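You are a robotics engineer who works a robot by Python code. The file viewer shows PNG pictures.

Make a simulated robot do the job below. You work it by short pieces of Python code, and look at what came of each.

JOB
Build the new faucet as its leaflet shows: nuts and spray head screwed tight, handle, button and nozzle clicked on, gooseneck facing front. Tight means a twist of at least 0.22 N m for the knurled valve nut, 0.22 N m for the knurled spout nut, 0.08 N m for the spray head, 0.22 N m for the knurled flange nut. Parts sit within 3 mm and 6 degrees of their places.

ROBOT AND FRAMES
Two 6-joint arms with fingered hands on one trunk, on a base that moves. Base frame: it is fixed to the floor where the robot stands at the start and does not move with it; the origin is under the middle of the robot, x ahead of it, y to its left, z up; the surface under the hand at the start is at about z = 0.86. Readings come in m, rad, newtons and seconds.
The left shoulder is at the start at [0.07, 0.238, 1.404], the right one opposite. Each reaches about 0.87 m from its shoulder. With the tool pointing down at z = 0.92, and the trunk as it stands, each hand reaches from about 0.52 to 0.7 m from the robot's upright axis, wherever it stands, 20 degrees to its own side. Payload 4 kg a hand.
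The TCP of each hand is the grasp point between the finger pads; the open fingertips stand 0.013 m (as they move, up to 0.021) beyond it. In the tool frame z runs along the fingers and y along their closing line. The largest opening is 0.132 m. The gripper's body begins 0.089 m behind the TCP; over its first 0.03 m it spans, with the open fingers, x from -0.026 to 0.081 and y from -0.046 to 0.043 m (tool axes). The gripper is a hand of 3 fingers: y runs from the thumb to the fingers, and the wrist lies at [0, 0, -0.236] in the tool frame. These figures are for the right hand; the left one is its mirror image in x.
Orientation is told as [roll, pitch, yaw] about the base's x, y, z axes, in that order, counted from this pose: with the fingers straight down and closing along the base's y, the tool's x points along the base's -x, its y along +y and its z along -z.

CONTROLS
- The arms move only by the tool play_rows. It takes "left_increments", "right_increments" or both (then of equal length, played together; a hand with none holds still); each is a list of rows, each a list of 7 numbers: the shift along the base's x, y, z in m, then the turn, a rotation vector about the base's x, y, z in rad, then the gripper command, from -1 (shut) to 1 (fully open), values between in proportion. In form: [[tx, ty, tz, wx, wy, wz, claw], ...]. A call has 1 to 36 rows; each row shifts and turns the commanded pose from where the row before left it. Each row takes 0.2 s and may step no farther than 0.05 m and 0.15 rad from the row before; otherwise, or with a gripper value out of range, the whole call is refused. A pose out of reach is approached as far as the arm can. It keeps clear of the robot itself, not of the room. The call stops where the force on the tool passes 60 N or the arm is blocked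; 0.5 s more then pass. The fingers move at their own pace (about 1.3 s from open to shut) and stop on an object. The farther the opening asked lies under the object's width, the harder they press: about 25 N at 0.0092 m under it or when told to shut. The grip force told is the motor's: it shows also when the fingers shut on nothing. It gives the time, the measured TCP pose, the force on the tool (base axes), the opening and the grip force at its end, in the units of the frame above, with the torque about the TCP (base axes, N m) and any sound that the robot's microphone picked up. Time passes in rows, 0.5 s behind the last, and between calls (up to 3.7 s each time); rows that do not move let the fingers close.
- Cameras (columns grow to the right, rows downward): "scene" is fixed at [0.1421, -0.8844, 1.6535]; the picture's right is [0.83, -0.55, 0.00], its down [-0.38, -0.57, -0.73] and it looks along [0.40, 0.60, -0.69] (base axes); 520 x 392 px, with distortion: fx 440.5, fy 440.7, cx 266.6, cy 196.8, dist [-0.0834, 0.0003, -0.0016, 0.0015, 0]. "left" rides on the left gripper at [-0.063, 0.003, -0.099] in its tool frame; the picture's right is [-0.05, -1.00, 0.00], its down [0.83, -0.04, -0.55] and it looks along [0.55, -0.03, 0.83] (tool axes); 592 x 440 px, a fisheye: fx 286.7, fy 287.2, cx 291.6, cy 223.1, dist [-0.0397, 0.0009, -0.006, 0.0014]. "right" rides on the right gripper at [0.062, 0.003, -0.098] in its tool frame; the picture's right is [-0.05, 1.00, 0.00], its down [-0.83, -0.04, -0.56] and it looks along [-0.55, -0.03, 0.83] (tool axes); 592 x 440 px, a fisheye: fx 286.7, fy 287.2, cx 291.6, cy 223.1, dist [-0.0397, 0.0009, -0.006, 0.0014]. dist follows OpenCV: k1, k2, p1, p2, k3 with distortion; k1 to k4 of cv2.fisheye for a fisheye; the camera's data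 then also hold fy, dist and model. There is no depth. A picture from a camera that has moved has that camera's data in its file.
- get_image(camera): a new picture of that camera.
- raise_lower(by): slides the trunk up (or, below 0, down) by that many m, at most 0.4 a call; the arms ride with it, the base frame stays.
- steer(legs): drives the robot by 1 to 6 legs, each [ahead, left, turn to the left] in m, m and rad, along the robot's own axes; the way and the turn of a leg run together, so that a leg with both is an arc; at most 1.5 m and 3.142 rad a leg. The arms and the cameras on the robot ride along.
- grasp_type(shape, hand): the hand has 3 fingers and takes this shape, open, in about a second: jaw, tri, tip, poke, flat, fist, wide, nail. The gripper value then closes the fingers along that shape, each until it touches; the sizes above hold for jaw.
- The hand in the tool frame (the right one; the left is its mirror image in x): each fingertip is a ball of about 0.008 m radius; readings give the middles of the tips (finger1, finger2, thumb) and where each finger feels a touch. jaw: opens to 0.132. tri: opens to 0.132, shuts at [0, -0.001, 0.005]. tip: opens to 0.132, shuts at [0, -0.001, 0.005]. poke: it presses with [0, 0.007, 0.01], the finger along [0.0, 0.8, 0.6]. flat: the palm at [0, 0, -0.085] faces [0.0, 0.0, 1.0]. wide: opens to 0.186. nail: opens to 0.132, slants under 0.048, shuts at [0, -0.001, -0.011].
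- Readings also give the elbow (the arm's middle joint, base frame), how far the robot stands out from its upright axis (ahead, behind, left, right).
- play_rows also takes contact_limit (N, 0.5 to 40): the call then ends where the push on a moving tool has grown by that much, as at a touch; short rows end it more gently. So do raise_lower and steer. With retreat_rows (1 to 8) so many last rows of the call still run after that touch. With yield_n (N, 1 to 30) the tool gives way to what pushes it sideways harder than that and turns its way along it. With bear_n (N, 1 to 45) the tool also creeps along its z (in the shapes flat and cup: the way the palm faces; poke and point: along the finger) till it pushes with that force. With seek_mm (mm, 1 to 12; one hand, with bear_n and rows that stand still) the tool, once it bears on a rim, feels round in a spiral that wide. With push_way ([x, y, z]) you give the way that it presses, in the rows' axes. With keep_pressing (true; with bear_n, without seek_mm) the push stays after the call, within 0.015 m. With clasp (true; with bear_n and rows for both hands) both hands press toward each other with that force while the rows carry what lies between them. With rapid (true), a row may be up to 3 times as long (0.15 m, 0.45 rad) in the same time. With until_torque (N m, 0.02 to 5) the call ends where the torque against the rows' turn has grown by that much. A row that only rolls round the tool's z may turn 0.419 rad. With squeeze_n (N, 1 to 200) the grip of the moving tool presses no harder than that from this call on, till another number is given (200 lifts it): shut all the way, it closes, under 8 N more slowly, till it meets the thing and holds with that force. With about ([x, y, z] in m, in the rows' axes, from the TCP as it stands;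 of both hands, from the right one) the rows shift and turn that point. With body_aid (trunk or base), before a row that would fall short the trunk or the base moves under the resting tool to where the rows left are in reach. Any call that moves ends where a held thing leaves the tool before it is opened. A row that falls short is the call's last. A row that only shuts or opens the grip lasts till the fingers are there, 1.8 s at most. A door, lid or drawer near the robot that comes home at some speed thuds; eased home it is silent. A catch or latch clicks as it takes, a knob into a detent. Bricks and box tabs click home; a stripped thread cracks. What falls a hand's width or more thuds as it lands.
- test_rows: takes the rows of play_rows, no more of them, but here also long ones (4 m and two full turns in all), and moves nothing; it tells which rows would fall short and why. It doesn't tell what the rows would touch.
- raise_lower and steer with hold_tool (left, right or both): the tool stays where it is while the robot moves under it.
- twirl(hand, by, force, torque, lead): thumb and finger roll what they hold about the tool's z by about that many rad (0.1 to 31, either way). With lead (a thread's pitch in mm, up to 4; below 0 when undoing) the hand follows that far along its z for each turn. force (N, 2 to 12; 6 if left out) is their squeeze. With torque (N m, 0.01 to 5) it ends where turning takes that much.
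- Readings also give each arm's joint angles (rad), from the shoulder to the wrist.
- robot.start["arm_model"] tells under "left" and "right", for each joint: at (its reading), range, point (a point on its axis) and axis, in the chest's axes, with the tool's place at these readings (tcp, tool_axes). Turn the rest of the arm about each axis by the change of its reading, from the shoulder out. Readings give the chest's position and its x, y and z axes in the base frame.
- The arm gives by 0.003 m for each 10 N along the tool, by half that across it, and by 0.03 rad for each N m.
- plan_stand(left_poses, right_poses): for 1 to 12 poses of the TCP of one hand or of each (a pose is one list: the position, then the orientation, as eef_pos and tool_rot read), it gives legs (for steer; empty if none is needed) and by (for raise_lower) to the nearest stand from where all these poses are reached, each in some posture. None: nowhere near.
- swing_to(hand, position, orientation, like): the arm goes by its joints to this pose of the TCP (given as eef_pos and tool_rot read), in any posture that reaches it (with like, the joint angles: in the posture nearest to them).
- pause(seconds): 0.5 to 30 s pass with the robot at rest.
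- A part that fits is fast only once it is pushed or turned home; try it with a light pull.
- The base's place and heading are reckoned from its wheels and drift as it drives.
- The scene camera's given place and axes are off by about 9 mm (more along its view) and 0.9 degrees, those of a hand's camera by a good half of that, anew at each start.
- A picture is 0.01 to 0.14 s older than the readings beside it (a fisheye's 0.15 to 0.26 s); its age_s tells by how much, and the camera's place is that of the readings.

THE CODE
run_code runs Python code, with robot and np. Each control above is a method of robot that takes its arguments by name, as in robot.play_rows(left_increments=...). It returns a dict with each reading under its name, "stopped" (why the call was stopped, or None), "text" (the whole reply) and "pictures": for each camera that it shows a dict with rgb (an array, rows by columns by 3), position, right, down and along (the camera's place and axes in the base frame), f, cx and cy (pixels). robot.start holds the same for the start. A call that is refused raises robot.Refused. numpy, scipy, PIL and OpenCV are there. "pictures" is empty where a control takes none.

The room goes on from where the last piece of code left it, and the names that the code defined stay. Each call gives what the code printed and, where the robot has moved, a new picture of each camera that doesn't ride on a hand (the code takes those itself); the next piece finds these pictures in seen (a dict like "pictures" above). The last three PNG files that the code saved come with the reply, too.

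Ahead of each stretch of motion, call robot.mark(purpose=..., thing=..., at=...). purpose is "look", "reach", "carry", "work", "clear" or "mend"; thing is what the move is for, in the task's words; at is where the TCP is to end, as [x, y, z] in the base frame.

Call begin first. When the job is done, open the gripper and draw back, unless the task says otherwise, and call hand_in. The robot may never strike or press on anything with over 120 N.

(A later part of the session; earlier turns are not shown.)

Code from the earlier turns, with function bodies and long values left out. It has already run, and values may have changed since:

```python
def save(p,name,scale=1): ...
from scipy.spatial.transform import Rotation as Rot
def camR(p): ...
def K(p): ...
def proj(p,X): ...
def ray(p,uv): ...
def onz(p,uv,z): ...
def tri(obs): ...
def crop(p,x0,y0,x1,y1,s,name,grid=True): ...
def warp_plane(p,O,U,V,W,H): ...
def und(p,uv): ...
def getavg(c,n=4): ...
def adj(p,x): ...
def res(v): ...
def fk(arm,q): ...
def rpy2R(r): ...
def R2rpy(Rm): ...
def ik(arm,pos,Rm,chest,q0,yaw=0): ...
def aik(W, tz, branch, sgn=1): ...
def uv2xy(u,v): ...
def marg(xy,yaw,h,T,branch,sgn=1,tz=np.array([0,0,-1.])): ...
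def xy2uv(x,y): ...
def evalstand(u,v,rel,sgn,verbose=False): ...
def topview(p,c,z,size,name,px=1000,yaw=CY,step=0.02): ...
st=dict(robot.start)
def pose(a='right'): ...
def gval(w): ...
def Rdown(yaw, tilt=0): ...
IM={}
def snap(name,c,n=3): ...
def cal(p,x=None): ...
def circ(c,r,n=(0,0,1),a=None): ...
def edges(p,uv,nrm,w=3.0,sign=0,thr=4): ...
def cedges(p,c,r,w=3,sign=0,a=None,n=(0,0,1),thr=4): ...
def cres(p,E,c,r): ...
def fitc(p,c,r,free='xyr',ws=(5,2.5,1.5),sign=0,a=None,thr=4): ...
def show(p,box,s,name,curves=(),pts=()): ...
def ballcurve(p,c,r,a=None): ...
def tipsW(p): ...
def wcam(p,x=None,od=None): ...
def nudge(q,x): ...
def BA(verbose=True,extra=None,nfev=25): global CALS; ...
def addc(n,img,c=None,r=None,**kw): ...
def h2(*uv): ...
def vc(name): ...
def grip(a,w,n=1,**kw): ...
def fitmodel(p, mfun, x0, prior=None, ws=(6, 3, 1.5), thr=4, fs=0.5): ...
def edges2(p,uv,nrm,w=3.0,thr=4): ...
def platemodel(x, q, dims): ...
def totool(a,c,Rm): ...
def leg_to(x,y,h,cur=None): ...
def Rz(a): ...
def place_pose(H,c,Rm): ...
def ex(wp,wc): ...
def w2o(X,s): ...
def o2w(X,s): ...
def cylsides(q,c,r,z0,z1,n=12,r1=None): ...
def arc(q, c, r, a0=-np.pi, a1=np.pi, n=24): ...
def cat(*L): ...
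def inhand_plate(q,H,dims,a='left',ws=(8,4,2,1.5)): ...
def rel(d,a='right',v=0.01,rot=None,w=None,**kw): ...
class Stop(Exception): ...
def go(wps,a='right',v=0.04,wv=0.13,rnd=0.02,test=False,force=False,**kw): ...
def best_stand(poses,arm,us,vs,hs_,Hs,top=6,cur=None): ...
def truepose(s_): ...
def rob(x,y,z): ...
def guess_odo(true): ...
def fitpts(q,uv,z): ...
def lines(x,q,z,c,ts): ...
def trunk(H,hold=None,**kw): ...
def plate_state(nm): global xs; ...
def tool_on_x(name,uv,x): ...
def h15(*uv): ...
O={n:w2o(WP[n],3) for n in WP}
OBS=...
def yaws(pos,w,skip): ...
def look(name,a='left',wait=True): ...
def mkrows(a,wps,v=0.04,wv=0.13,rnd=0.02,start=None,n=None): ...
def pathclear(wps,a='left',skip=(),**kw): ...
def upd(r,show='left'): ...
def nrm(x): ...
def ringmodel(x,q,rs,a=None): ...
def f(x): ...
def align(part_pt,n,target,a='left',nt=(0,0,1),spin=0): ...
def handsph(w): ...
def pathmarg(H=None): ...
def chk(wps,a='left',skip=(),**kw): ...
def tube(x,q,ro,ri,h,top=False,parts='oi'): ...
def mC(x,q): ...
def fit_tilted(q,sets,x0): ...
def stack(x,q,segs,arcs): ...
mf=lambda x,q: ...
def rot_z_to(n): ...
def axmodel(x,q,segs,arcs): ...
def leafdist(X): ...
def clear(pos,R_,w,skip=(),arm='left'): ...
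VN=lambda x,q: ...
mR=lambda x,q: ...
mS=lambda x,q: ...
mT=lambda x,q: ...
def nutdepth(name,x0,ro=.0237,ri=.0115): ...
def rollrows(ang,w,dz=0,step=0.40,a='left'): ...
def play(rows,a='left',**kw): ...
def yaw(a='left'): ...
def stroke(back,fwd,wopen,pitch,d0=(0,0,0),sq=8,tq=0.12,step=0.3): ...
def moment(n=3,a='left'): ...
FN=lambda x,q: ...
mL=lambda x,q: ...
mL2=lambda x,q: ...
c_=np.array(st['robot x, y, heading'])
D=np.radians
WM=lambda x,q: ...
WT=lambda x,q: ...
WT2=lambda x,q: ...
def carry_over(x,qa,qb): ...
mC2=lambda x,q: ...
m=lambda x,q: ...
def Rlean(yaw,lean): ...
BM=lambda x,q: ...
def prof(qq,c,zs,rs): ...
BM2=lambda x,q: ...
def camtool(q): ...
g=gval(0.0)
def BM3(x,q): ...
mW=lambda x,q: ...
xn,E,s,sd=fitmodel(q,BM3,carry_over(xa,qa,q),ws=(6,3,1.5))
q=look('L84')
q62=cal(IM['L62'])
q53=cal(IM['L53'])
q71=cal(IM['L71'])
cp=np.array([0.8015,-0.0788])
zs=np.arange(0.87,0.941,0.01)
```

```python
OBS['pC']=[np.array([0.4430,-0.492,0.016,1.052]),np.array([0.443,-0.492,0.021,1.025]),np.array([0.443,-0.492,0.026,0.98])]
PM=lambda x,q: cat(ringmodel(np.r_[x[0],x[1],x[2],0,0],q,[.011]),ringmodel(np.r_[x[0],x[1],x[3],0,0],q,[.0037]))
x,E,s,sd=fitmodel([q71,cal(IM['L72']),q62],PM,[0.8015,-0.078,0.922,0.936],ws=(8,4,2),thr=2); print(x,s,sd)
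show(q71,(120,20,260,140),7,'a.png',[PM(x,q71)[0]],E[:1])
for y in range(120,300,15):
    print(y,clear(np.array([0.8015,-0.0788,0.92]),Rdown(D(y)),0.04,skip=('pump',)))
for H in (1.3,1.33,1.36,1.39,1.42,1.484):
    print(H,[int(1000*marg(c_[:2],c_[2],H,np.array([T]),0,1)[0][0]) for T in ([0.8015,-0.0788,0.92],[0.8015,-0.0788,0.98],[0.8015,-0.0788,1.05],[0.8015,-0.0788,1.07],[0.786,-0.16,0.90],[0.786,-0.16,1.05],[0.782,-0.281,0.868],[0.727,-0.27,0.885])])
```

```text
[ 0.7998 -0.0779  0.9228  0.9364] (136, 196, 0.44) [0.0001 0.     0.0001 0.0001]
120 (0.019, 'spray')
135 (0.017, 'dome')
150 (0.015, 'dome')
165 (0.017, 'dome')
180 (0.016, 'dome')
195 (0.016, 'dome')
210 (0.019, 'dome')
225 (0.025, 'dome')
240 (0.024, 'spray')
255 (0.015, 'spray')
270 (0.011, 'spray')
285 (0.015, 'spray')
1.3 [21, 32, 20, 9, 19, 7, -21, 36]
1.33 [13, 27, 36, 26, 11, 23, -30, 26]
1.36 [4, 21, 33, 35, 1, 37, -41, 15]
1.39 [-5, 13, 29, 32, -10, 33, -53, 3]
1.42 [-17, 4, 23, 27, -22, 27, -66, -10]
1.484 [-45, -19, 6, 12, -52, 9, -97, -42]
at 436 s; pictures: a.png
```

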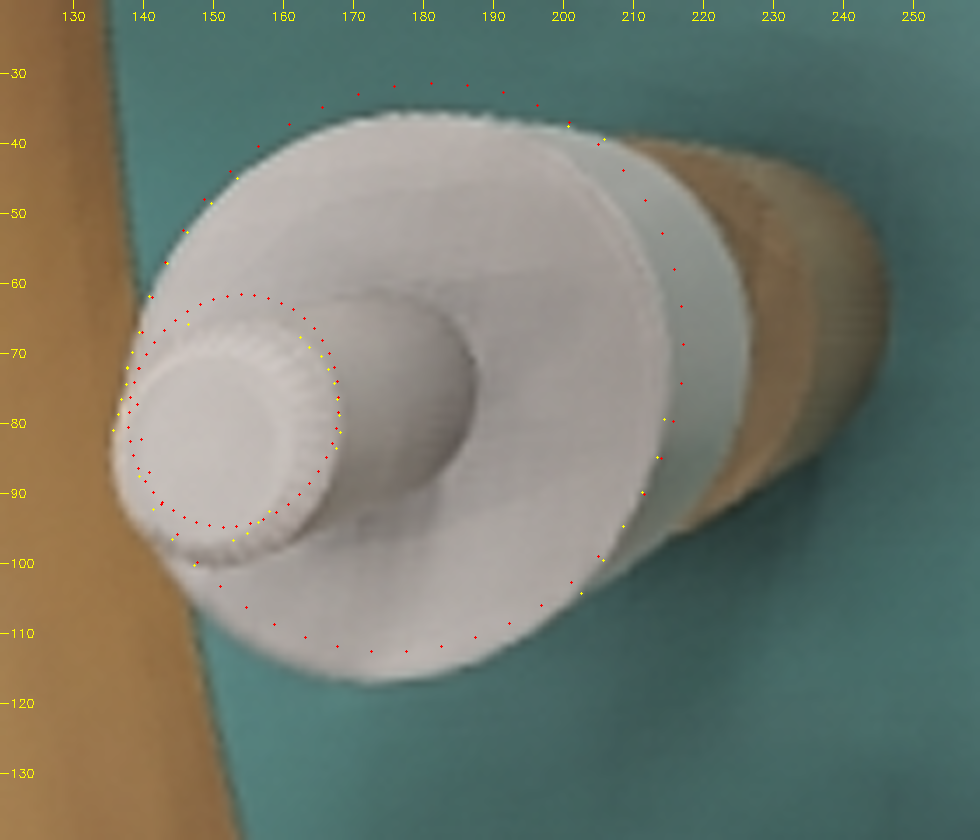

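```python
robot.mark(purpose='clear',thing='spout body',at=[0.444,-0.492,1.09])
r=grip('left',0.066)
P_,R_=pose('left')
wps=[(np.array([0.4445,-0.492,1.095]),R_,0.066),(np.array([0.55,-0.43,1.10]),Rlean(D(145),D(4)),0.066),(np.array([0.70,-0.22,1.095]),Rlean(D(195),D(1)),0.04),(np.array([0.8005,-0.0775,1.094]),Rdown(D(228)),0.04)]
chk(wps,v=0.035,wv=0.14,rnd=0.012)
robot.mark(purpose='reach',thing='pump',at=[0.8005,-0.0775,0.92])
r=go(wps,'left',v=0.035,wv=0.14,rnd=0.012)
r=trunk(1.345)
q=look('L85'); save(q,'a.png',2)
```

```text
l t437.6  pos [ 0.4438 -0.4911  0.9708] rpy [0.004 0.09  2.049] F [-0.6, 0.4, 0.5] M [0.05, -0.02, -0.01] w 0.0651 g 0.0 chest 1.484
   left_mean force : [-0.11, -0.3, -0.22]
clear [8, 12, 17, 32, 30, 32, 50, 88, 117, 125, 108, 92, 81, 84, 96, 114, 127, 121, 121, 125, 129]
reach [55, 53, 50, 29, 23, 21, 21, 20, 18, 18, 20, 24, 30, 37, 46, 55, 64, 58, 44, 27, 20]
l t442.9  pos [ 0.8026 -0.0784  1.0926] rpy [-0.003  0.001 -2.309] F [0.4, -0.2, 0.1] M [0.0, 0.02, 0.0] w 0.0395 g 0.0 chest 1.483
l t445.2  pos [ 0.8013 -0.0786  0.9553] rpy [-0.001  0.001 -2.309] F [0.2, -0.1, -0.4] M [0.0, -0.01, 0.0] w 0.0395 g 0.1 chest 1.349
at 446 s; pictures: scene, a.png
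```

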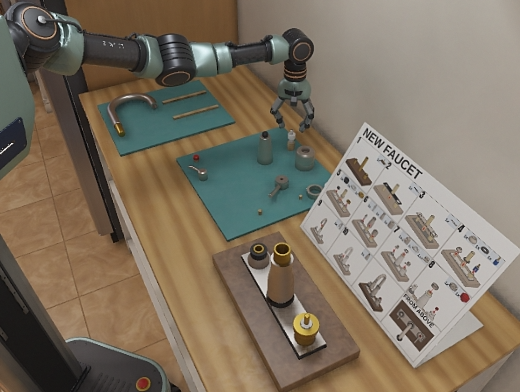

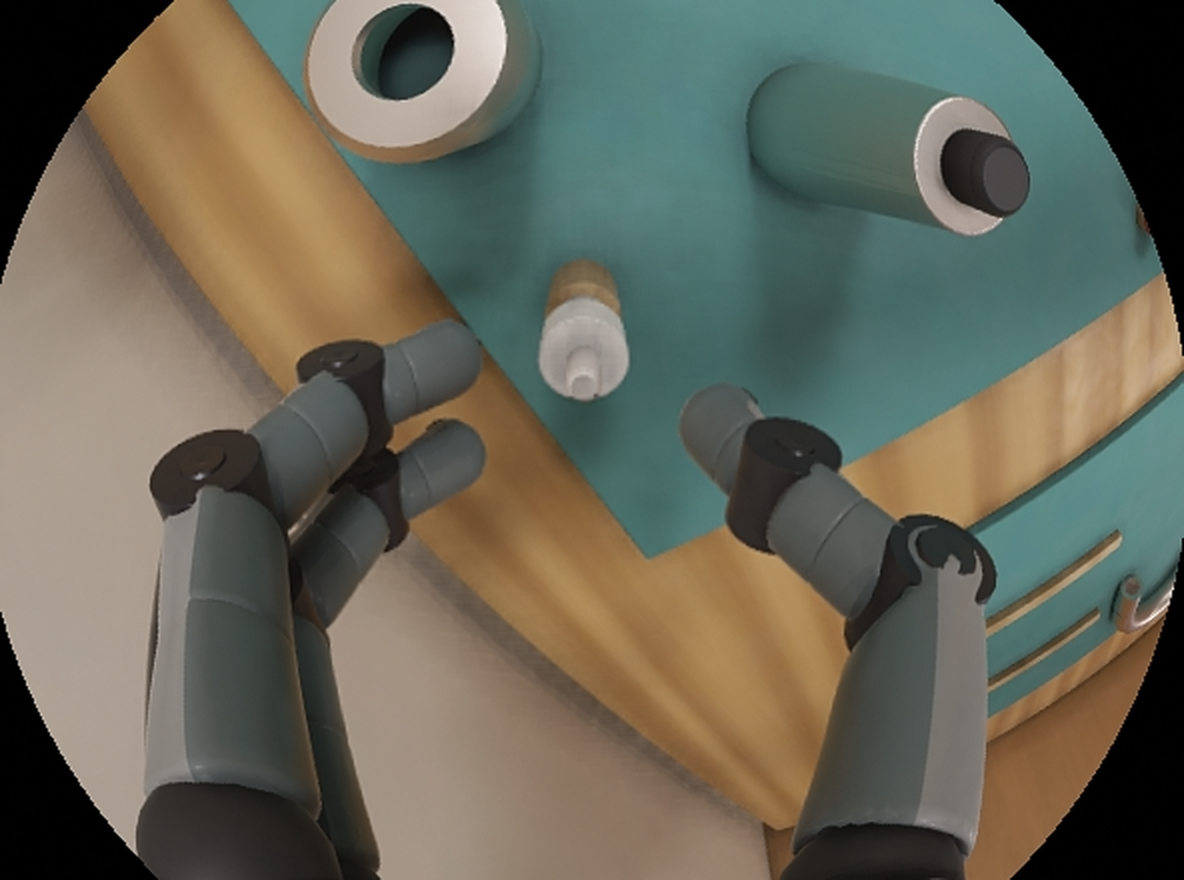

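```python
PM2=lambda x,q: cat(ringmodel(np.r_[x[:3],0,0],q,[x[3]]),arc(q,[x[0],x[1],.869],.011,-1.2,1.2),arc(q,[x[0],x[1],x[2]-x[4]],x[3],-1.2,1.2))
x,E,s,sd=fitmodel(q,PM2,[0.8005,-0.0775,0.9228,.011,.014],prior=lambda y:[(y[2]-.9225)/0.001],ws=(5,3,1.5),thr=2); print(x,s,sd)
show(q,(255,120,330,210),10,'a.png',[PM2(x,q)[0]],E)
Pc=camtool(q); print(Pc,(x[:3]-Pc)@q['tool'][1])
```

```text
[ 0.7998 -0.077   0.9221  0.0112  0.013 ] (92, 92, 0.27) [0.0001 0.0001 0.0003 0.0001 0.0004]
[ 0.8006 -0.0774  0.9544] [-0.0003 -0.0007  0.0323]
at 446 s; pictures: a.png
```

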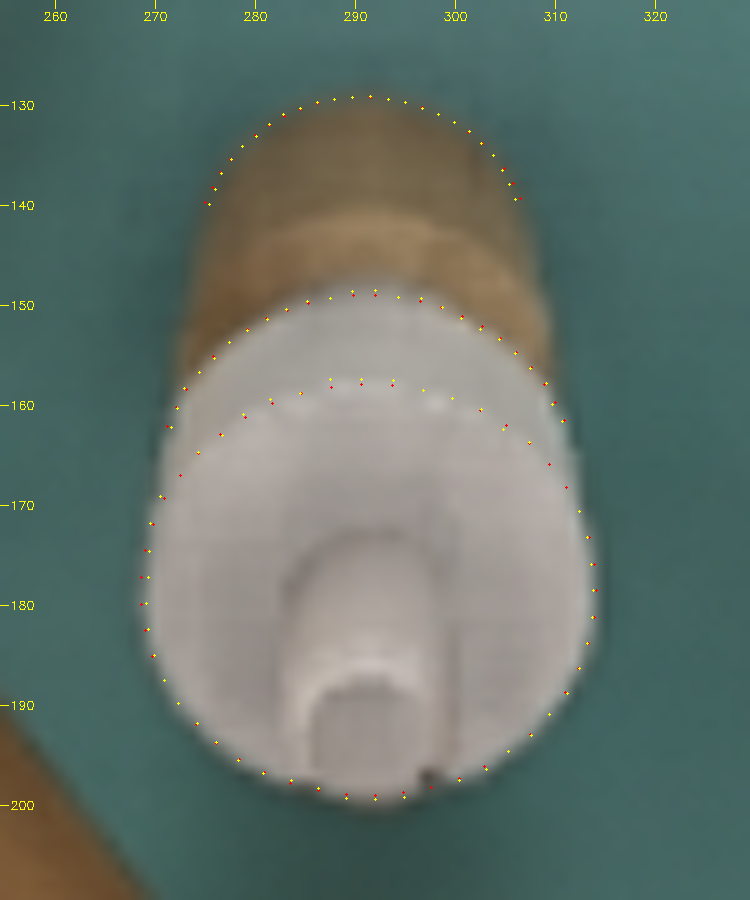

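```python
d=q['tool'][1]@np.array([-0.0003,-0.0005,0]); g=gval(0.032)
r=play([[float(d[0]),float(d[1]),-0.016,0,0,0,g],[0,0,-0.015,0,0,0,g]])
r=grip('left',0.0,squeeze_n=7)
robot.mark(purpose='carry',thing='pump',at=[0.4615,-0.3915,0.958])
g=gval(0.0)
r=play([[0,0,0.006,0,0,0,g]]+[[0,0,0.012,0,0,0,g]]*4)
qa=q; xa=np.r_[x[:3],0,0]; q=look('L86'); crop(q,190,60,400,330,4,'a.png')
```

```text
l t446.6  pos [ 0.8008 -0.0775  0.9234] rpy [-0.003 -0.001 -2.309] F [-1.2, -0.8, 0.2] M [0.04, -0.02, 0.01] w 0.0304 g 0.1 chest 1.348
l t447.9  pos [ 0.8003 -0.0778  0.9233] rpy [-0.003  0.001 -2.309] F [-0.2, 0.2, -0.2] M [0.02, 0.01, 0.02] w 0.0158 g 4.9 chest 1.348
   left_mean force : [-0.2, 0.22, 0.05]
   left_touch : [[-0.0071, 0.0104, 0.0047], [0.0068, 0.0104, 0.0045], [0.0004, -0.0079, 0.0045]]
l t449.4  pos [ 0.8018 -0.0771  0.9768] rpy [-0.001  0.001 -2.309] F [0.0, -0.1, -0.6] M [0.0, -0.01, -0.01] w 0.0155 g 7.6 chest 1.348
   left_touch : [[-0.0075, 0.0106, 0.0053], [0.0068, 0.0109, 0.0051], [0.0, -0.0079, 0.0038]]
at 450 s; pictures: scene, a.png
```

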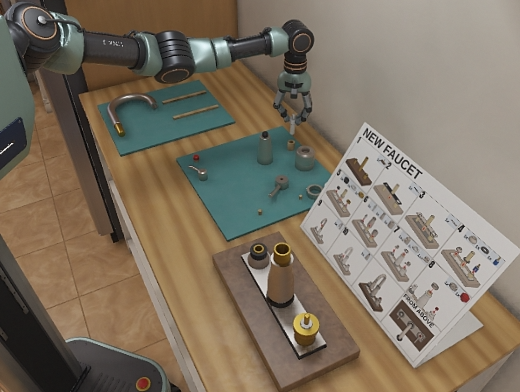

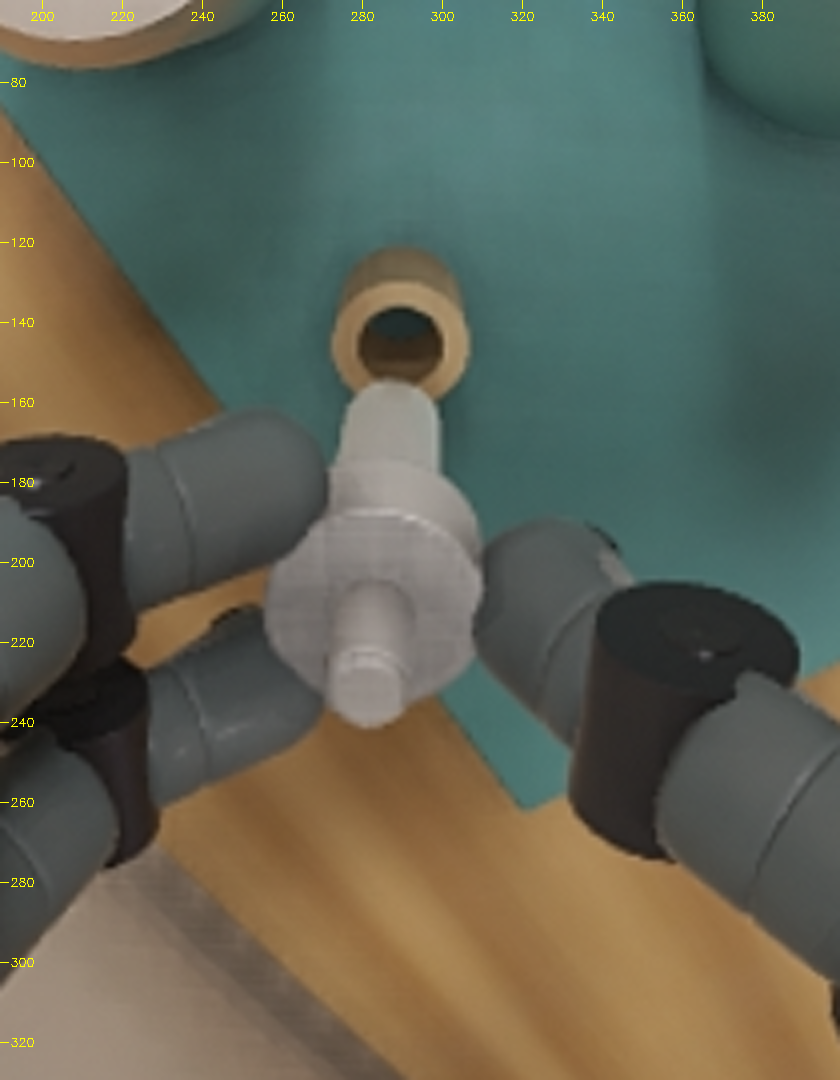

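```python
def tarc(q,c,r_,n,a0,a1,N=24):
    A=arc(q,c,r_,a0,a1,n=N)[0]-c; A=A-np.outer(A@n,[0,0,1])/n[2]; A*=r_/np.linalg.norm(A,axis=1,keepdims=True)
    return A+c,np.cross(n,A)/r_
def tsides(q,c,r_,n,t0,t1,N=12):
    X=[];T_=[]
    for t in np.linspace(t0,t1,N):
        cc=c+n*t; v=q['position']-cc; v-=n*(v@n); d=np.linalg.norm(v); v/=d; w=np.cross(n,v); ca=r_/d; sa=np.sqrt(1-ca*ca)
        for sg in(-1,1): X.append(cc+r_*(ca*v+sg*sa*w)); T_.append(n)
    return np.array(X),np.array(T_)
def PM3(x,q):
    n=nrm(x); c=x[:3]
    return cat(tarc(q,c,.0112,n,-0.9,0.9),tarc(q,c-n*.013,.0112,n,-0.7,1.2),tarc(q,c,.0112,n,2.2,2.7,6),tarc(q,c+n*.0136,.0037,n,np.pi-1.5,np.pi+1.5,12),tsides(q,c,x[6],n,-x[5]+.002,-.033),tarc(q,c-n*x[5],x[6],n,-1.3,1.3,14),tsides(q,c,.004,n,.003,.011,5))
Pc=camtool(q); R_=q['tool'][1]
x0=np.r_[Pc+R_@[0.0005,0.0018,0.002],(R_@[0,0.04,-1])[:2],0.053,.0068]
xn,E,s,sd=fitmodel(q,PM3,x0,prior=lambda y:[(y[5]-.053)/0.001],ws=(5,3,1.5),thr=2); print(xn,s,sd,(xn[:3]-Pc)@R_,nrm(xn)@R_)
show(q,(245,140,325,250),9,'a.png',[PM3(xn,q)[0]],E)
```

```text
[ 0.8028 -0.0771  0.974   0.0164 -0.015   0.0499  0.0066] (83, 91, 0.26) [0.0002 0.0002 0.0005 0.0058 0.0058 0.001  0.0001] [0.0014 0.0021 0.0028] [ 0.0009  0.0212 -0.9998]
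at 450 s; pictures: a.png
```

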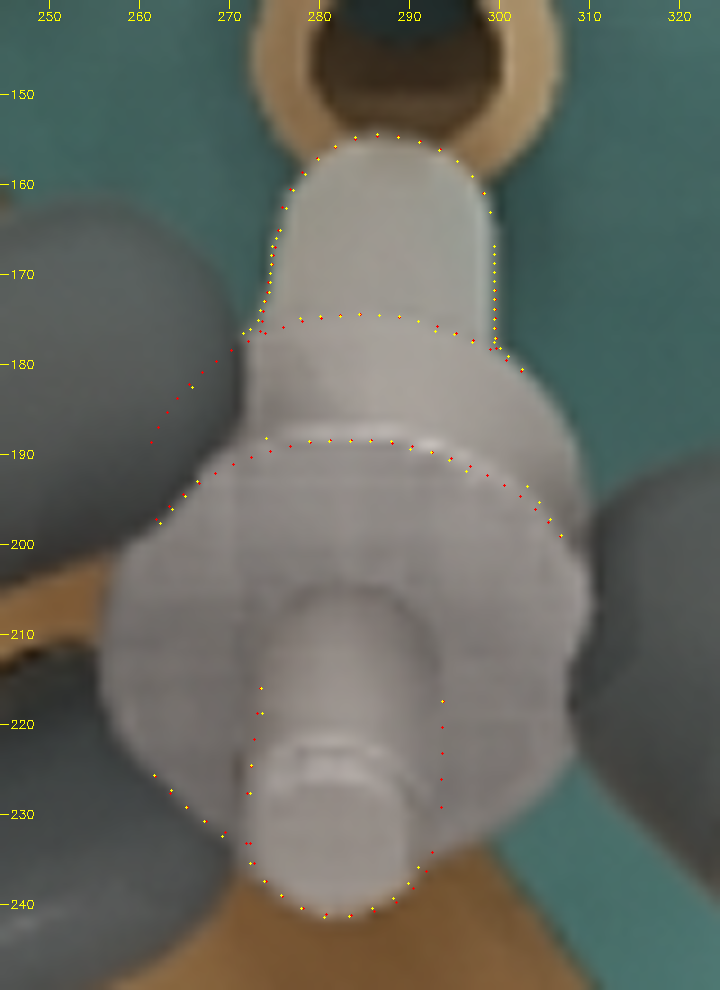

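```python
OBS['pump']=[np.array([0.8,-0.0775,0.011,0.893])]
n_=nrm(xn); botT=(xn[:3]-n_*xn[5]-Pc)@R_; nT=n_@R_
r=trunk(1.467)
def place_pose(ptT,nT,target,yaw):
    R0=Rdown(yaw); n0=R0@nT; ax=np.cross(n0,[0,0,1]); R1=Rot.from_rotvec(ax/max(np.linalg.norm(ax),1e-9)*np.arcsin(np.linalg.norm(ax))).as_matrix()@R0
    return np.array(target)-R1@ptT,R1
Pe,Re=place_pose(botT,nT,[0.4617,-0.3915,0.951],D(168))
wps=[(np.array([0.70,-0.2,1.07]),Rdown(D(210)),0.0),(np.array([0.55,-0.335,1.04]),Rdown(D(182)),0.0),(Pe+[0,0,0.015],Re,0.0),(Pe,Re,0.0)]
chk(wps,v=0.035,rnd=0.012)
r=go(wps,'left',v=0.035,rnd=0.012)
qa=q; xa=xn.copy(); q=look('L87')
xn,E,s,sd=fitmodel(q,PM3,np.r_[carry_over(xa,qa,q),xa[5:]],prior=lambda y:[(y[5]-xa[5])/0.0002],ws=(3,2,1.5),thr=2); print(xn,s)
xl,E2,s,sd=fitmodel(q,lambda x,q:cat(arc(q,[x[0],x[1],.9433],.0117,-2,2),arc(q,[x[0],x[1],.9433],.008,-2,2),arc(q,[x[0],x[1],.940],.0181,-2.2,2.2),arc(q,[x[0],x[1],.903],.0237,-1.2,1.2)),O['pL'][:2],ws=(4,2,1.5)); print(xl,s)
bot=xn[:3]-nrm(xn)*xn[5]; print(bot,xl-bot[:2])
show(q,(235,85,345,250),6,'a.png',[PM3(xn,q)[0],circ(np.r_[xl,.9433],.008)],E+E2)
```

```text
l t451.9  pos [ 0.8023 -0.0789  1.0949] rpy [-0.003  0.001 -2.311] F [0.6, 0.4, -0.8] M [0.04, 0.0, -0.01] w 0.0146 g 7.1 chest 1.466
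   left_touch : [[-0.0072, 0.0104, 0.0051], [0.0066, 0.0108, 0.0051], [-0.0005, -0.0078, 0.0034]]
clear [128, 118, 114, 118, 120, 109, 101, 101, 106, 116, 109, 86, 67, 45, 40]
reach [31, 48, 64, 63, 56, 48, 40, 32, 25, 19, 16, 15, 16, 22, 31]
l t456.0  pos [ 0.4579 -0.3887  1.0056] rpy [0.024 0.    2.937] F [0.3, 0.2, 0.3] M [-0.02, 0.02, -0.01] w 0.0147 g 6.7 chest 1.467
   left_touch : [[-0.0069, 0.0123, 0.005], [0.0073, 0.0103, 0.0045], [-0.0007, -0.0069, 0.0037]]
[ 0.4572 -0.3921  1.0024 -0.0031 -0.0208  0.0499  0.0066] (84, 91, 0.29)
[ 0.462  -0.3923] (43, 52, 0.39)
[ 0.4574 -0.3911  0.9526] [ 0.0046 -0.0012]
at 457 s; pictures: scene, a.png
```

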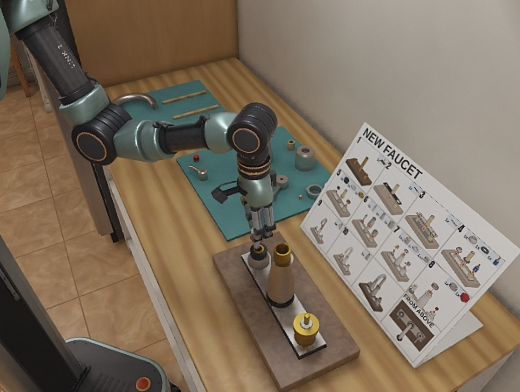

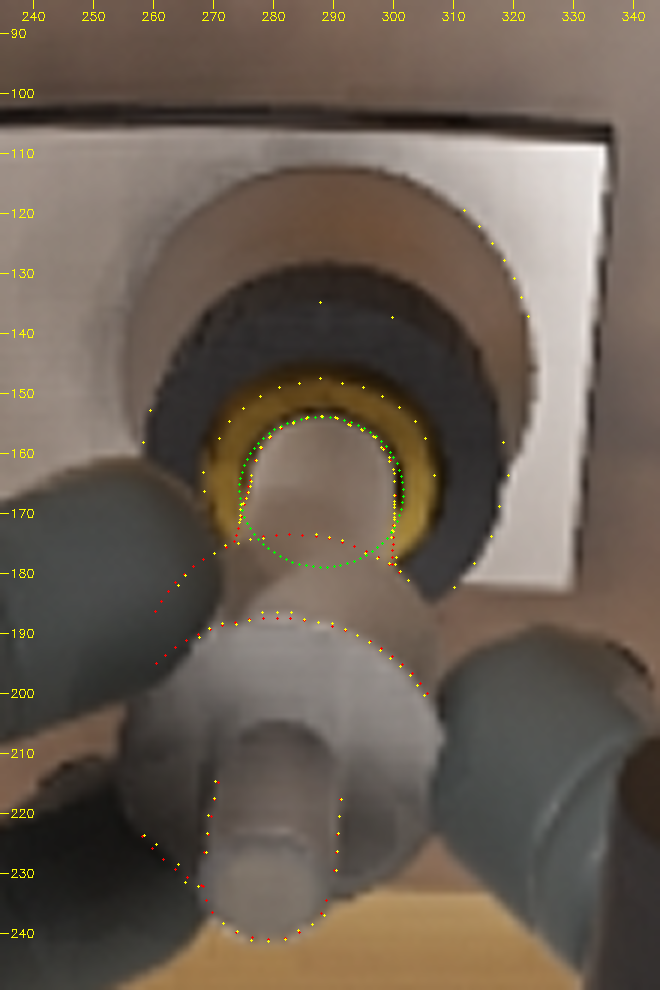

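```python
mL3=lambda x,q:cat(arc(q,[x[0],x[1],.9433],.0117,-1.8,1.8),arc(q,[x[0],x[1],.9255],.0181,-1.0,1.0),arc(q,[x[0],x[1],.903],.0237,-1.2,1.2))
xl,E2,s,sd=fitmodel(q,mL3,[0.461,-0.392],ws=(2.5,2,1.5)); print(xl,s,xl-bot[:2])
rv=np.cross(nrm(xn),[0,0,1]); dd=xl-bot[:2]
r=play([[float(dd[0]/2),float(dd[1]/2),-0.003,*map(float,rv/2),g]]*2,about=[float(t) for t in bot-camtool(q)])
qa=q; xa=xn.copy(); q=look('L88')
xn,E,s,sd=fitmodel(q,PM3,np.r_[carry_over(xa,qa,q),xa[5:]],prior=lambda y:[(y[5]-xa[5])/0.0002],ws=(3,2,1.5),thr=2); print(xn,s)
xl,E2,s,sd=fitmodel(q,mL3,xl,ws=(4,2,1.5)); print(xl,s)
bot=xn[:3]-nrm(xn)*xn[5]; print(bot,xl-bot[:2])
show(q,(235,85,345,250),6,'a.png',[PM3(xn,q)[0],mL3(xl,q)[0]],E+E2)
```

```text
[ 0.4613 -0.3922] (44, 59, 0.35) [ 0.0039 -0.0011]
l t457.4  pos [ 0.4631 -0.3861  0.9988] rpy [0.044 0.    2.936] F [-0.1, 0.2, 0.0] M [-0.05, 0.02, 0.0] w 0.0147 g 7.2 chest 1.467
   left_touch : [[-0.0068, 0.0123, 0.0053], [0.0068, 0.0114, 0.0052], [0.0, -0.0069, 0.0043]]
[ 0.4626 -0.3919  0.9976 -0.003  -0.0042  0.0499  0.0067] (89, 100, 0.35)
[ 0.4623 -0.3917] (42, 61, 0.28)
[ 0.4628 -0.3917  0.9477] [-0.0004  0.    ]
at 458 s; pictures: scene, a.png
```

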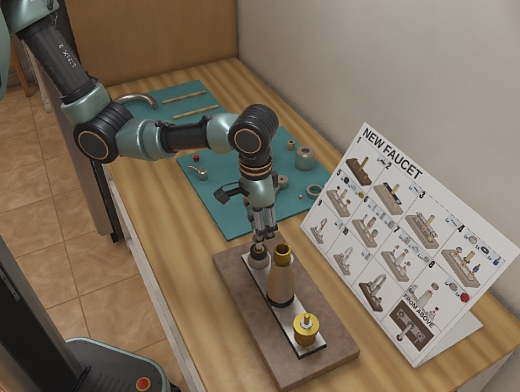

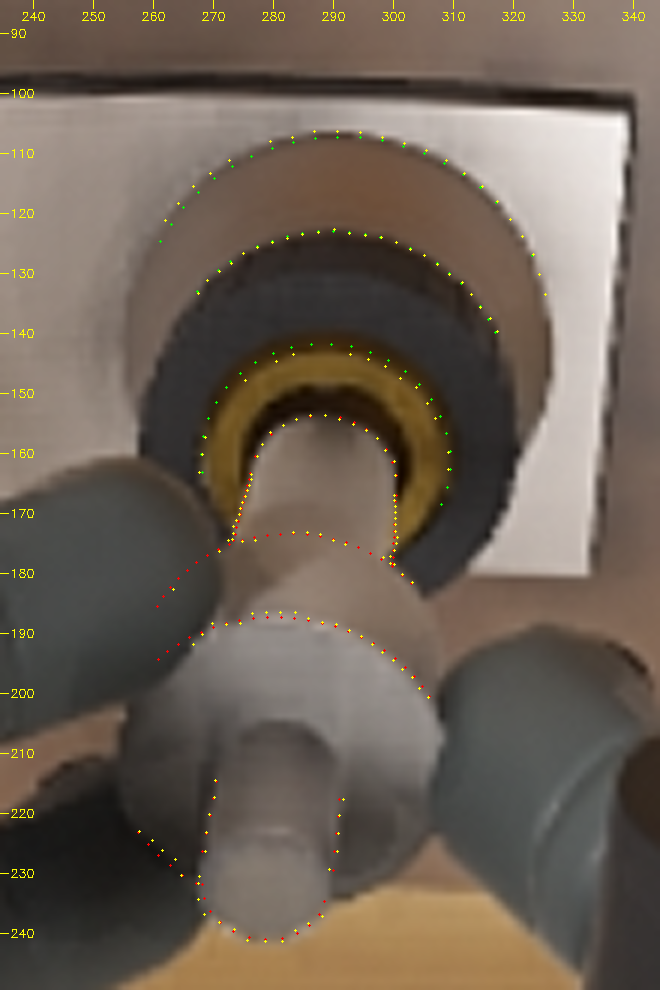

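```python
rows=[[-0.0002,0,-0.002,0,0,0,g]]+[[0,0,-0.002,0,0,0,g]]*3+[[0,0,-0.005,0,0,0,g]]*6+[[0,0,-0.002,0,0,0,g]]*5
r=play(rows,contact_limit=3.0)
q=look('L89'); crop(q,200,85,380,280,5,'a.png')
```

```text
l t461.1 STOP stopped in row 14 (left hand): the force on the tool changed by as much as was asked; the commanded pose now l pos [ 0.4635 -0.3878  0.956 ] rpy [0.045 0.    2.936] F [0.8, 0.8, 0.5] M [-0.02, -0.04, -0.02] w 0.0148 g 7.0 chest 1.467
   left_touch : [[-0.0074, 0.0112, 0.0027], [0.0069, 0.0106, 0.0046], [0.0004, -0.0074, 0.0041]]
at 462 s; pictures: scene, a.png
```

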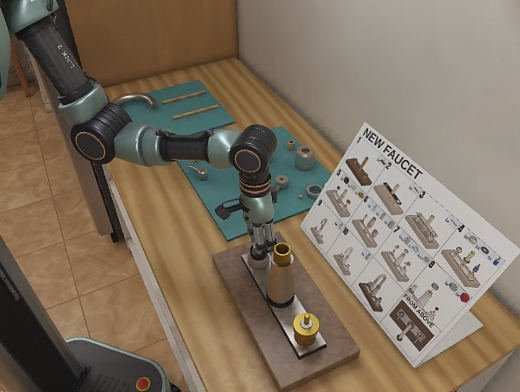

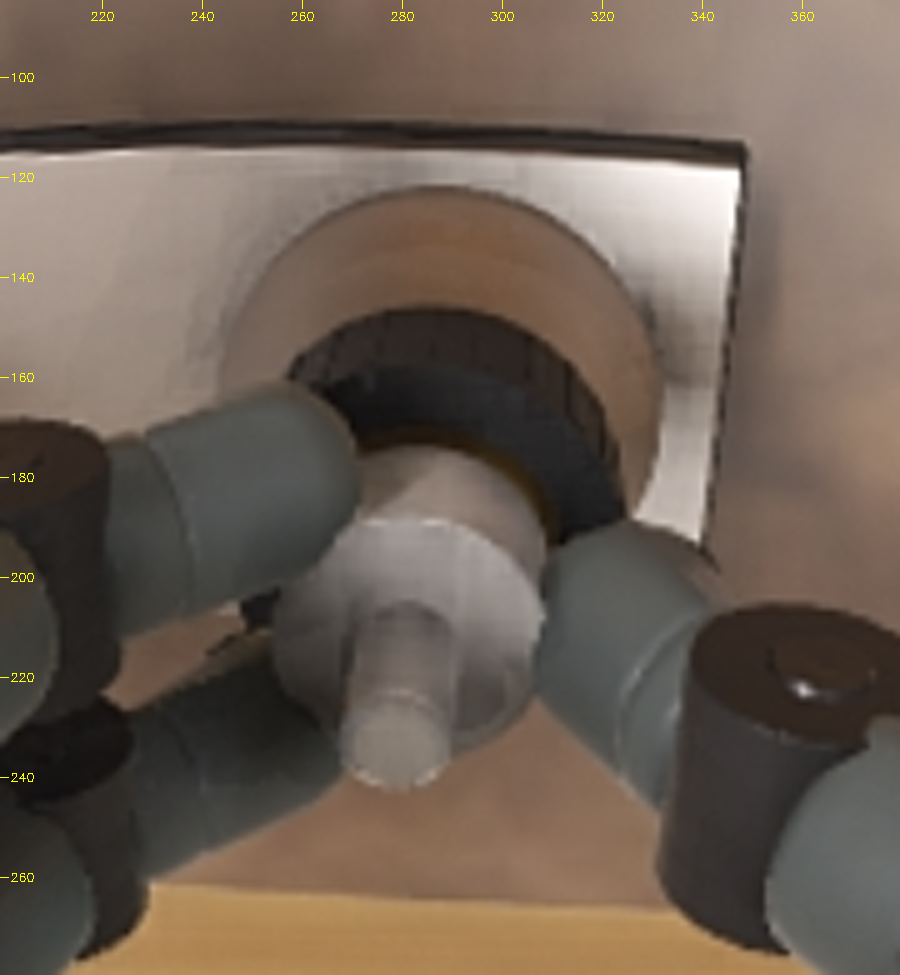

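```python
OBS['pL'].append(np.array([0.4619,-0.3915,0.0112,0.956])); OBS['pL'].append(np.array([0.4619,-0.3915,0.004,0.970]))
q85=cal(IM['L85']); 
DM=lambda x,q: cat(ringmodel(np.r_[x[:3],0,0],q,[x[3],x[4]]))
x,E,s,sd=fitmodel(q85,DM,[0.786,-0.160,0.9203,.011,.022],prior=lambda y:[(y[2]-.9203)/0.0003],ws=(6,3,1.5)); print(x,s)
show(q85,(140,0,290,100),6,'a.png',[DM(x,q85)[0],circ([x[0],x[1],.869],.028)],E)
for y in range(120,300,15):
    print(y,clear(np.array([x[0],x[1],0.909]),Rdown(D(y)),0.066,skip=('dome',)),clear(np.array([0.4253,-0.5917,0.943]),Rdown(D(y-55)),0.066,skip=('pR',)))
pts=([x[0],x[1],.909],[0.78,-0.17,0.97],[0.70,-0.30,1.0],[0.60,-0.45,1.0],[0.52,-0.56,1.02],[0.4253,-0.5917,1.03],[0.4253,-0.5917,0.943])
for H in (1.31,1.33,1.35,1.37):
    print(H,[int(1000*marg(c_[:2],c_[2],H,np.array([T]),0,1)[0][0]) for T in pts])
```

```text
[ 0.7818 -0.1625  0.9203  0.0121  0.0234] (81, 81, 0.13)
120 (0.036, 'spray') (0.006, 'pC')
135 (0.035, 'spray') (0.002, 'pC')
150 (0.032, 'pump') (0.009, 'pC')
165 (0.028, 'pump') (0.023, 'pC')
180 (0.03, 'pump') (0.035, 'pC')
195 (0.035, 'spray') (0.023, 'pC')
210 (0.027, 'spray') (0.013, 'pC')
225 (0.025, 'spray') (0.01, 'pC')
240 (0.029, 'spray') (0.013, 'pC')
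255 (0.039, 'spray') (0.023, 'pC')
270 (0.045, 'handle') (0.035, 'pC')
285 (0.042, 'handle') (0.048, 'pC')
1.31 [22, 36, 4, 4, 20, 15, 21]
1.33 [17, 32, 15, 15, 18, 25, 16]
1.35 [10, 28, 27, 27, 15, 26, 11]
1.37 [4, 23, 39, 40, 11, 26, 5]
at 462 s; pictures: a.png
```

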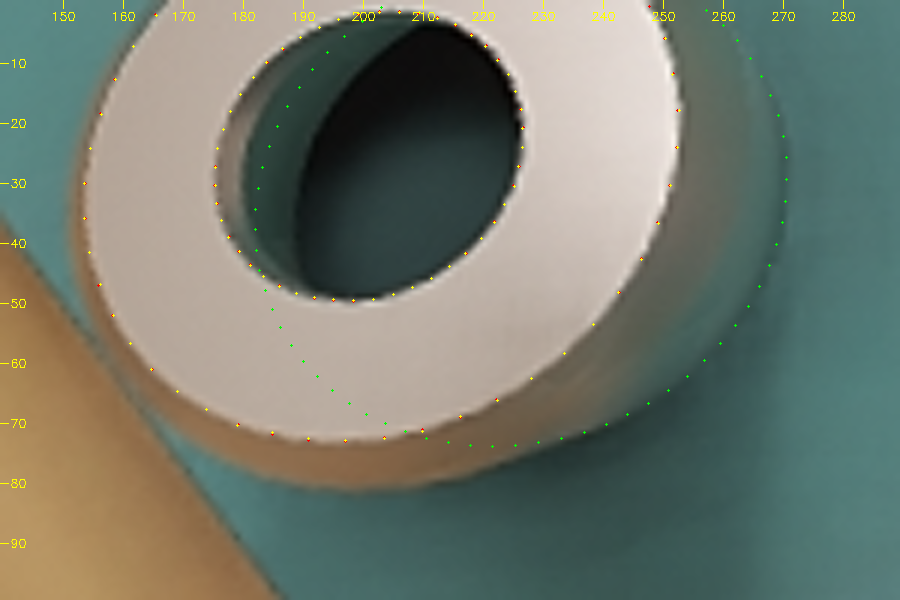

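```python
OBS['dome']=[np.array([0.782,-0.1625,0.028,0.921])]
robot.mark(purpose='clear',thing='pump',at=[0.4635,-0.388,1.0])
r=grip('left',0.034)
P_,R_=pose('left')
wps=[(P_+[0,0.002,0.042],R_,0.034),(np.array([0.56,-0.33,1.04]),Rdown(D(195)),0.06),(np.array([0.70,-0.22,1.08]),Rdown(D(250)),0.075),(np.array([0.782,-0.1625,1.082]),Rdown(D(285)),0.075)]
chk(wps,v=0.035,wv=0.14,rnd=0.01)
robot.mark(purpose='reach',thing='dome cap',at=[0.782,-0.1625,0.909])
r=go(wps,'left',v=0.035,wv=0.14,rnd=0.01)
r=trunk(1.336)
q=look('L90'); save(q,'a.png',2)
```

```text
l t462.9  pos [ 0.4632 -0.3877  0.9559] rpy [0.045 0.002 2.936] F [0.8, 0.4, -0.7] M [0.01, 0.0, 0.01] w 0.0342 g 0.0 chest 1.467
   left_mean force : [0.45, -0.38, 0.28]
clear [11, 28, 39, 68, 103, 95, 79, 69, 69, 70, 81, 97, 107, 105, 110, 123, 131]
reach [57, 36, 29, 23, 20, 21, 24, 28, 32, 37, 42, 46, 53, 60, 47, 33, 26]
l t467.4  pos [ 0.7809 -0.1632  1.082 ] rpy [ 0.001  0.001 -1.307] F [0.4, -0.1, 0.3] M [0.0, 0.03, -0.02] w 0.0737 g 0.1 chest 1.465
l t469.6  pos [ 0.7808 -0.162   0.9545] rpy [ 0.001  0.001 -1.307] F [0.3, -0.6, 0.6] M [0.02, 0.0, 0.0] w 0.0737 g 0.1 chest 1.338
at 470 s; pictures: scene, a.png
```

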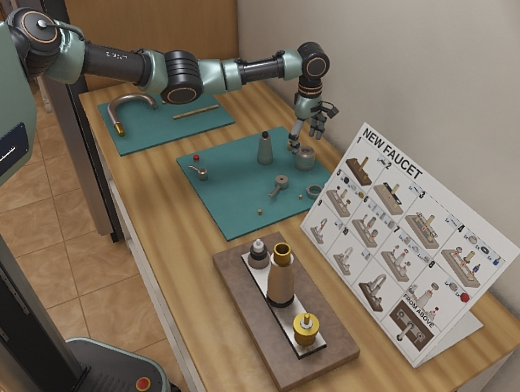

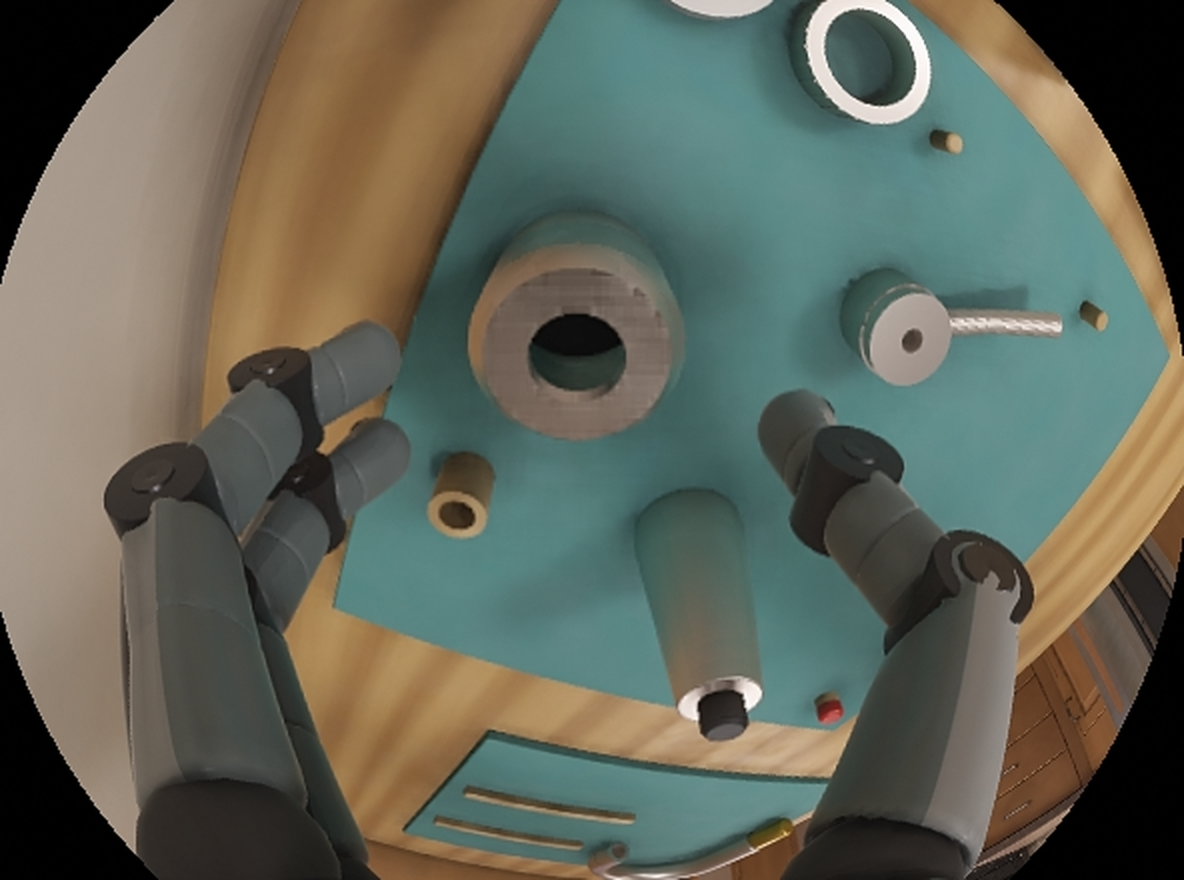

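```python
DM2=lambda x,q: cat(ringmodel(np.r_[x[:3],0,0],q,[x[3],x[4]]),arc(q,[x[0],x[1],.869],x[5],-1.0,1.0),cylsides(q,x,x[5],.89,.908))
x,E,s,sd=fitmodel(q,DM2,[0.782,-0.1625,0.9203,.012,.0234,.028],prior=lambda y:[(y[2]-.9203)/0.002],ws=(6,3,1.5),thr=2); print(x,s,sd); xd=x
show(q,(225,95,355,230),7,'a.png',[DM2(x,q)[0]],E)
Pc=camtool(q); print(Pc,(x[:3]-Pc)@q['tool'][1])
crop(q,410,120,560,205,7,'b.png')
```

```text
[ 0.7826 -0.1619  0.9234  0.0117  0.0226  0.0272] (129, 134, 0.21) [0.0001 0.0002 0.0006 0.0001 0.0001 0.0002]
[ 0.7811 -0.1602  0.9518] [-0.002   0.001   0.0284]
at 470 s; pictures: a.png, b.png
```

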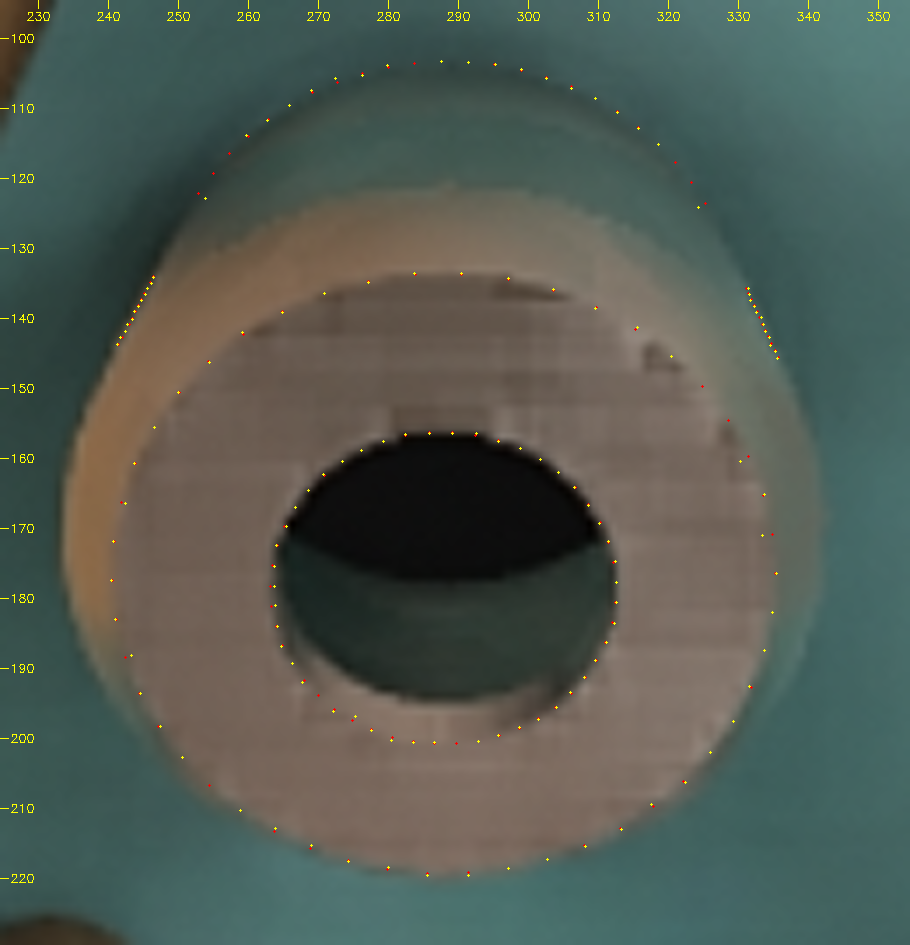

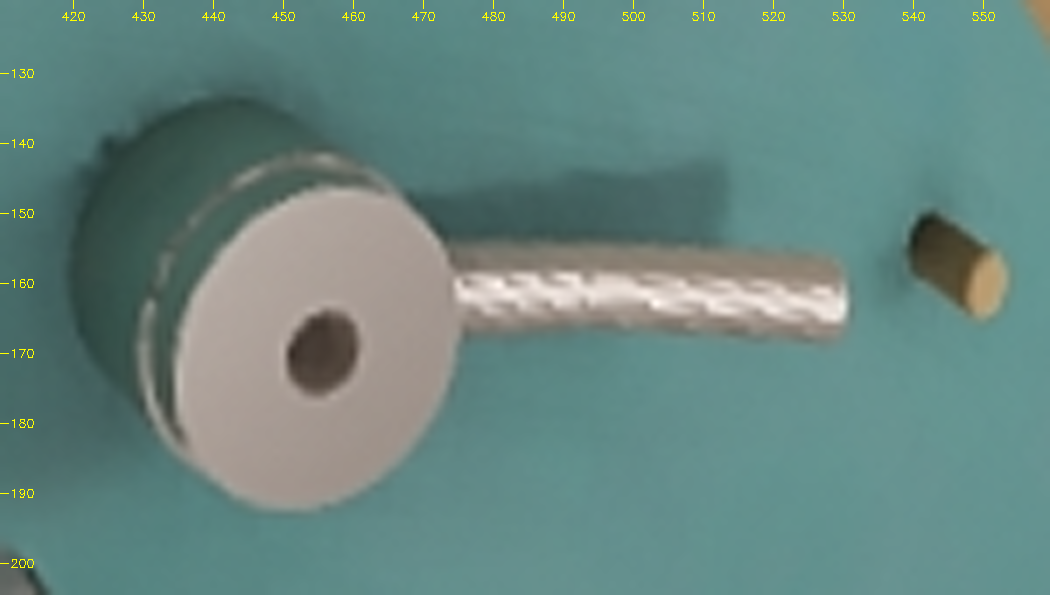

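```python
g=gval(0.068)
r=play([[0.0013,-0.002,-0.02,0,0,0,g],[0,0,-0.017,0,0,0,g],[0,0,-0.008,0,0,0,g]])
r=grip('left',0.0,squeeze_n=11)
robot.mark(purpose='carry',thing='dome cap',at=[0.4253,-0.5917,0.943])
g=gval(0.0)
r=play([[0,0,0.008,0,0,0,g],[0,0,0.02,0,0,0,g],[0,0,0.02,0,0,0,g],[0,0,0.012,0,0,0,g]])
qa=q; q=look('L91'); Pc=camtool(q); R_=q['tool'][1]
def DM3(x,q):
    n=nrm(x); c=x[:3]
    return cat(ringmodel(x,q,[.0117,.0226]),tarc(q,c-n*x[5],.0272,n,-0.9,0.9))
x0=np.r_[Pc+R_@[0.001,0,-0.014],0,0,0.0535]
xn,E,s,sd=fitmodel(q,DM3,x0,prior=lambda y:[(y[5]-.0535)/0.002],ws=(8,4,2,1.5),thr=2); print(xn,s,sd,(xn[:3]-Pc)@R_)
show(q,(200,110,380,320),5,'a.png',[DM3(xn,q)[0]],E)
```

```text
l t471.5  pos [ 0.7822 -0.1637  0.908 ] rpy [ 0.001  0.001 -1.307] F [-0.6, 0.7, 0.5] M [-0.01, 0.02, 0.01] w 0.068 g 0.1 chest 1.338
l t473.0  pos [ 0.7834 -0.1636  0.9089] rpy [ 0.001  0.001 -1.307] F [0.0, -1.2, -1.2] M [0.0, -0.03, 0.0] w 0.0478 g 11.3 chest 1.338
   left_mean force : [0.02, 0.18, 0.17]
   left_touch : [[-0.009, 0.0269, 0.0054], [0.0086, 0.0258, 0.005], [0.0009, -0.0255, 0.0031]]
l t474.2  pos [ 0.7839 -0.1632  0.9687] rpy [ 0.001  0.001 -1.307] F [0.6, 0.3, -2.0] M [-0.03, -0.02, 0.02] w 0.0473 g 10.7 chest 1.338
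   left_touch : [[-0.009, 0.0269, 0.0049], [0.0087, 0.0271, 0.0059], [-0.0003, -0.0261, 0.0034]]
[ 0.7823 -0.1634  0.9852  0.0054 -0.      0.0529] (111, 112, 0.24) [0.0001 0.0001 0.0001 0.0024 0.0037 0.0009] [ 0.0006 -0.0002 -0.0164]
at 475 s; pictures: scene, a.png
```

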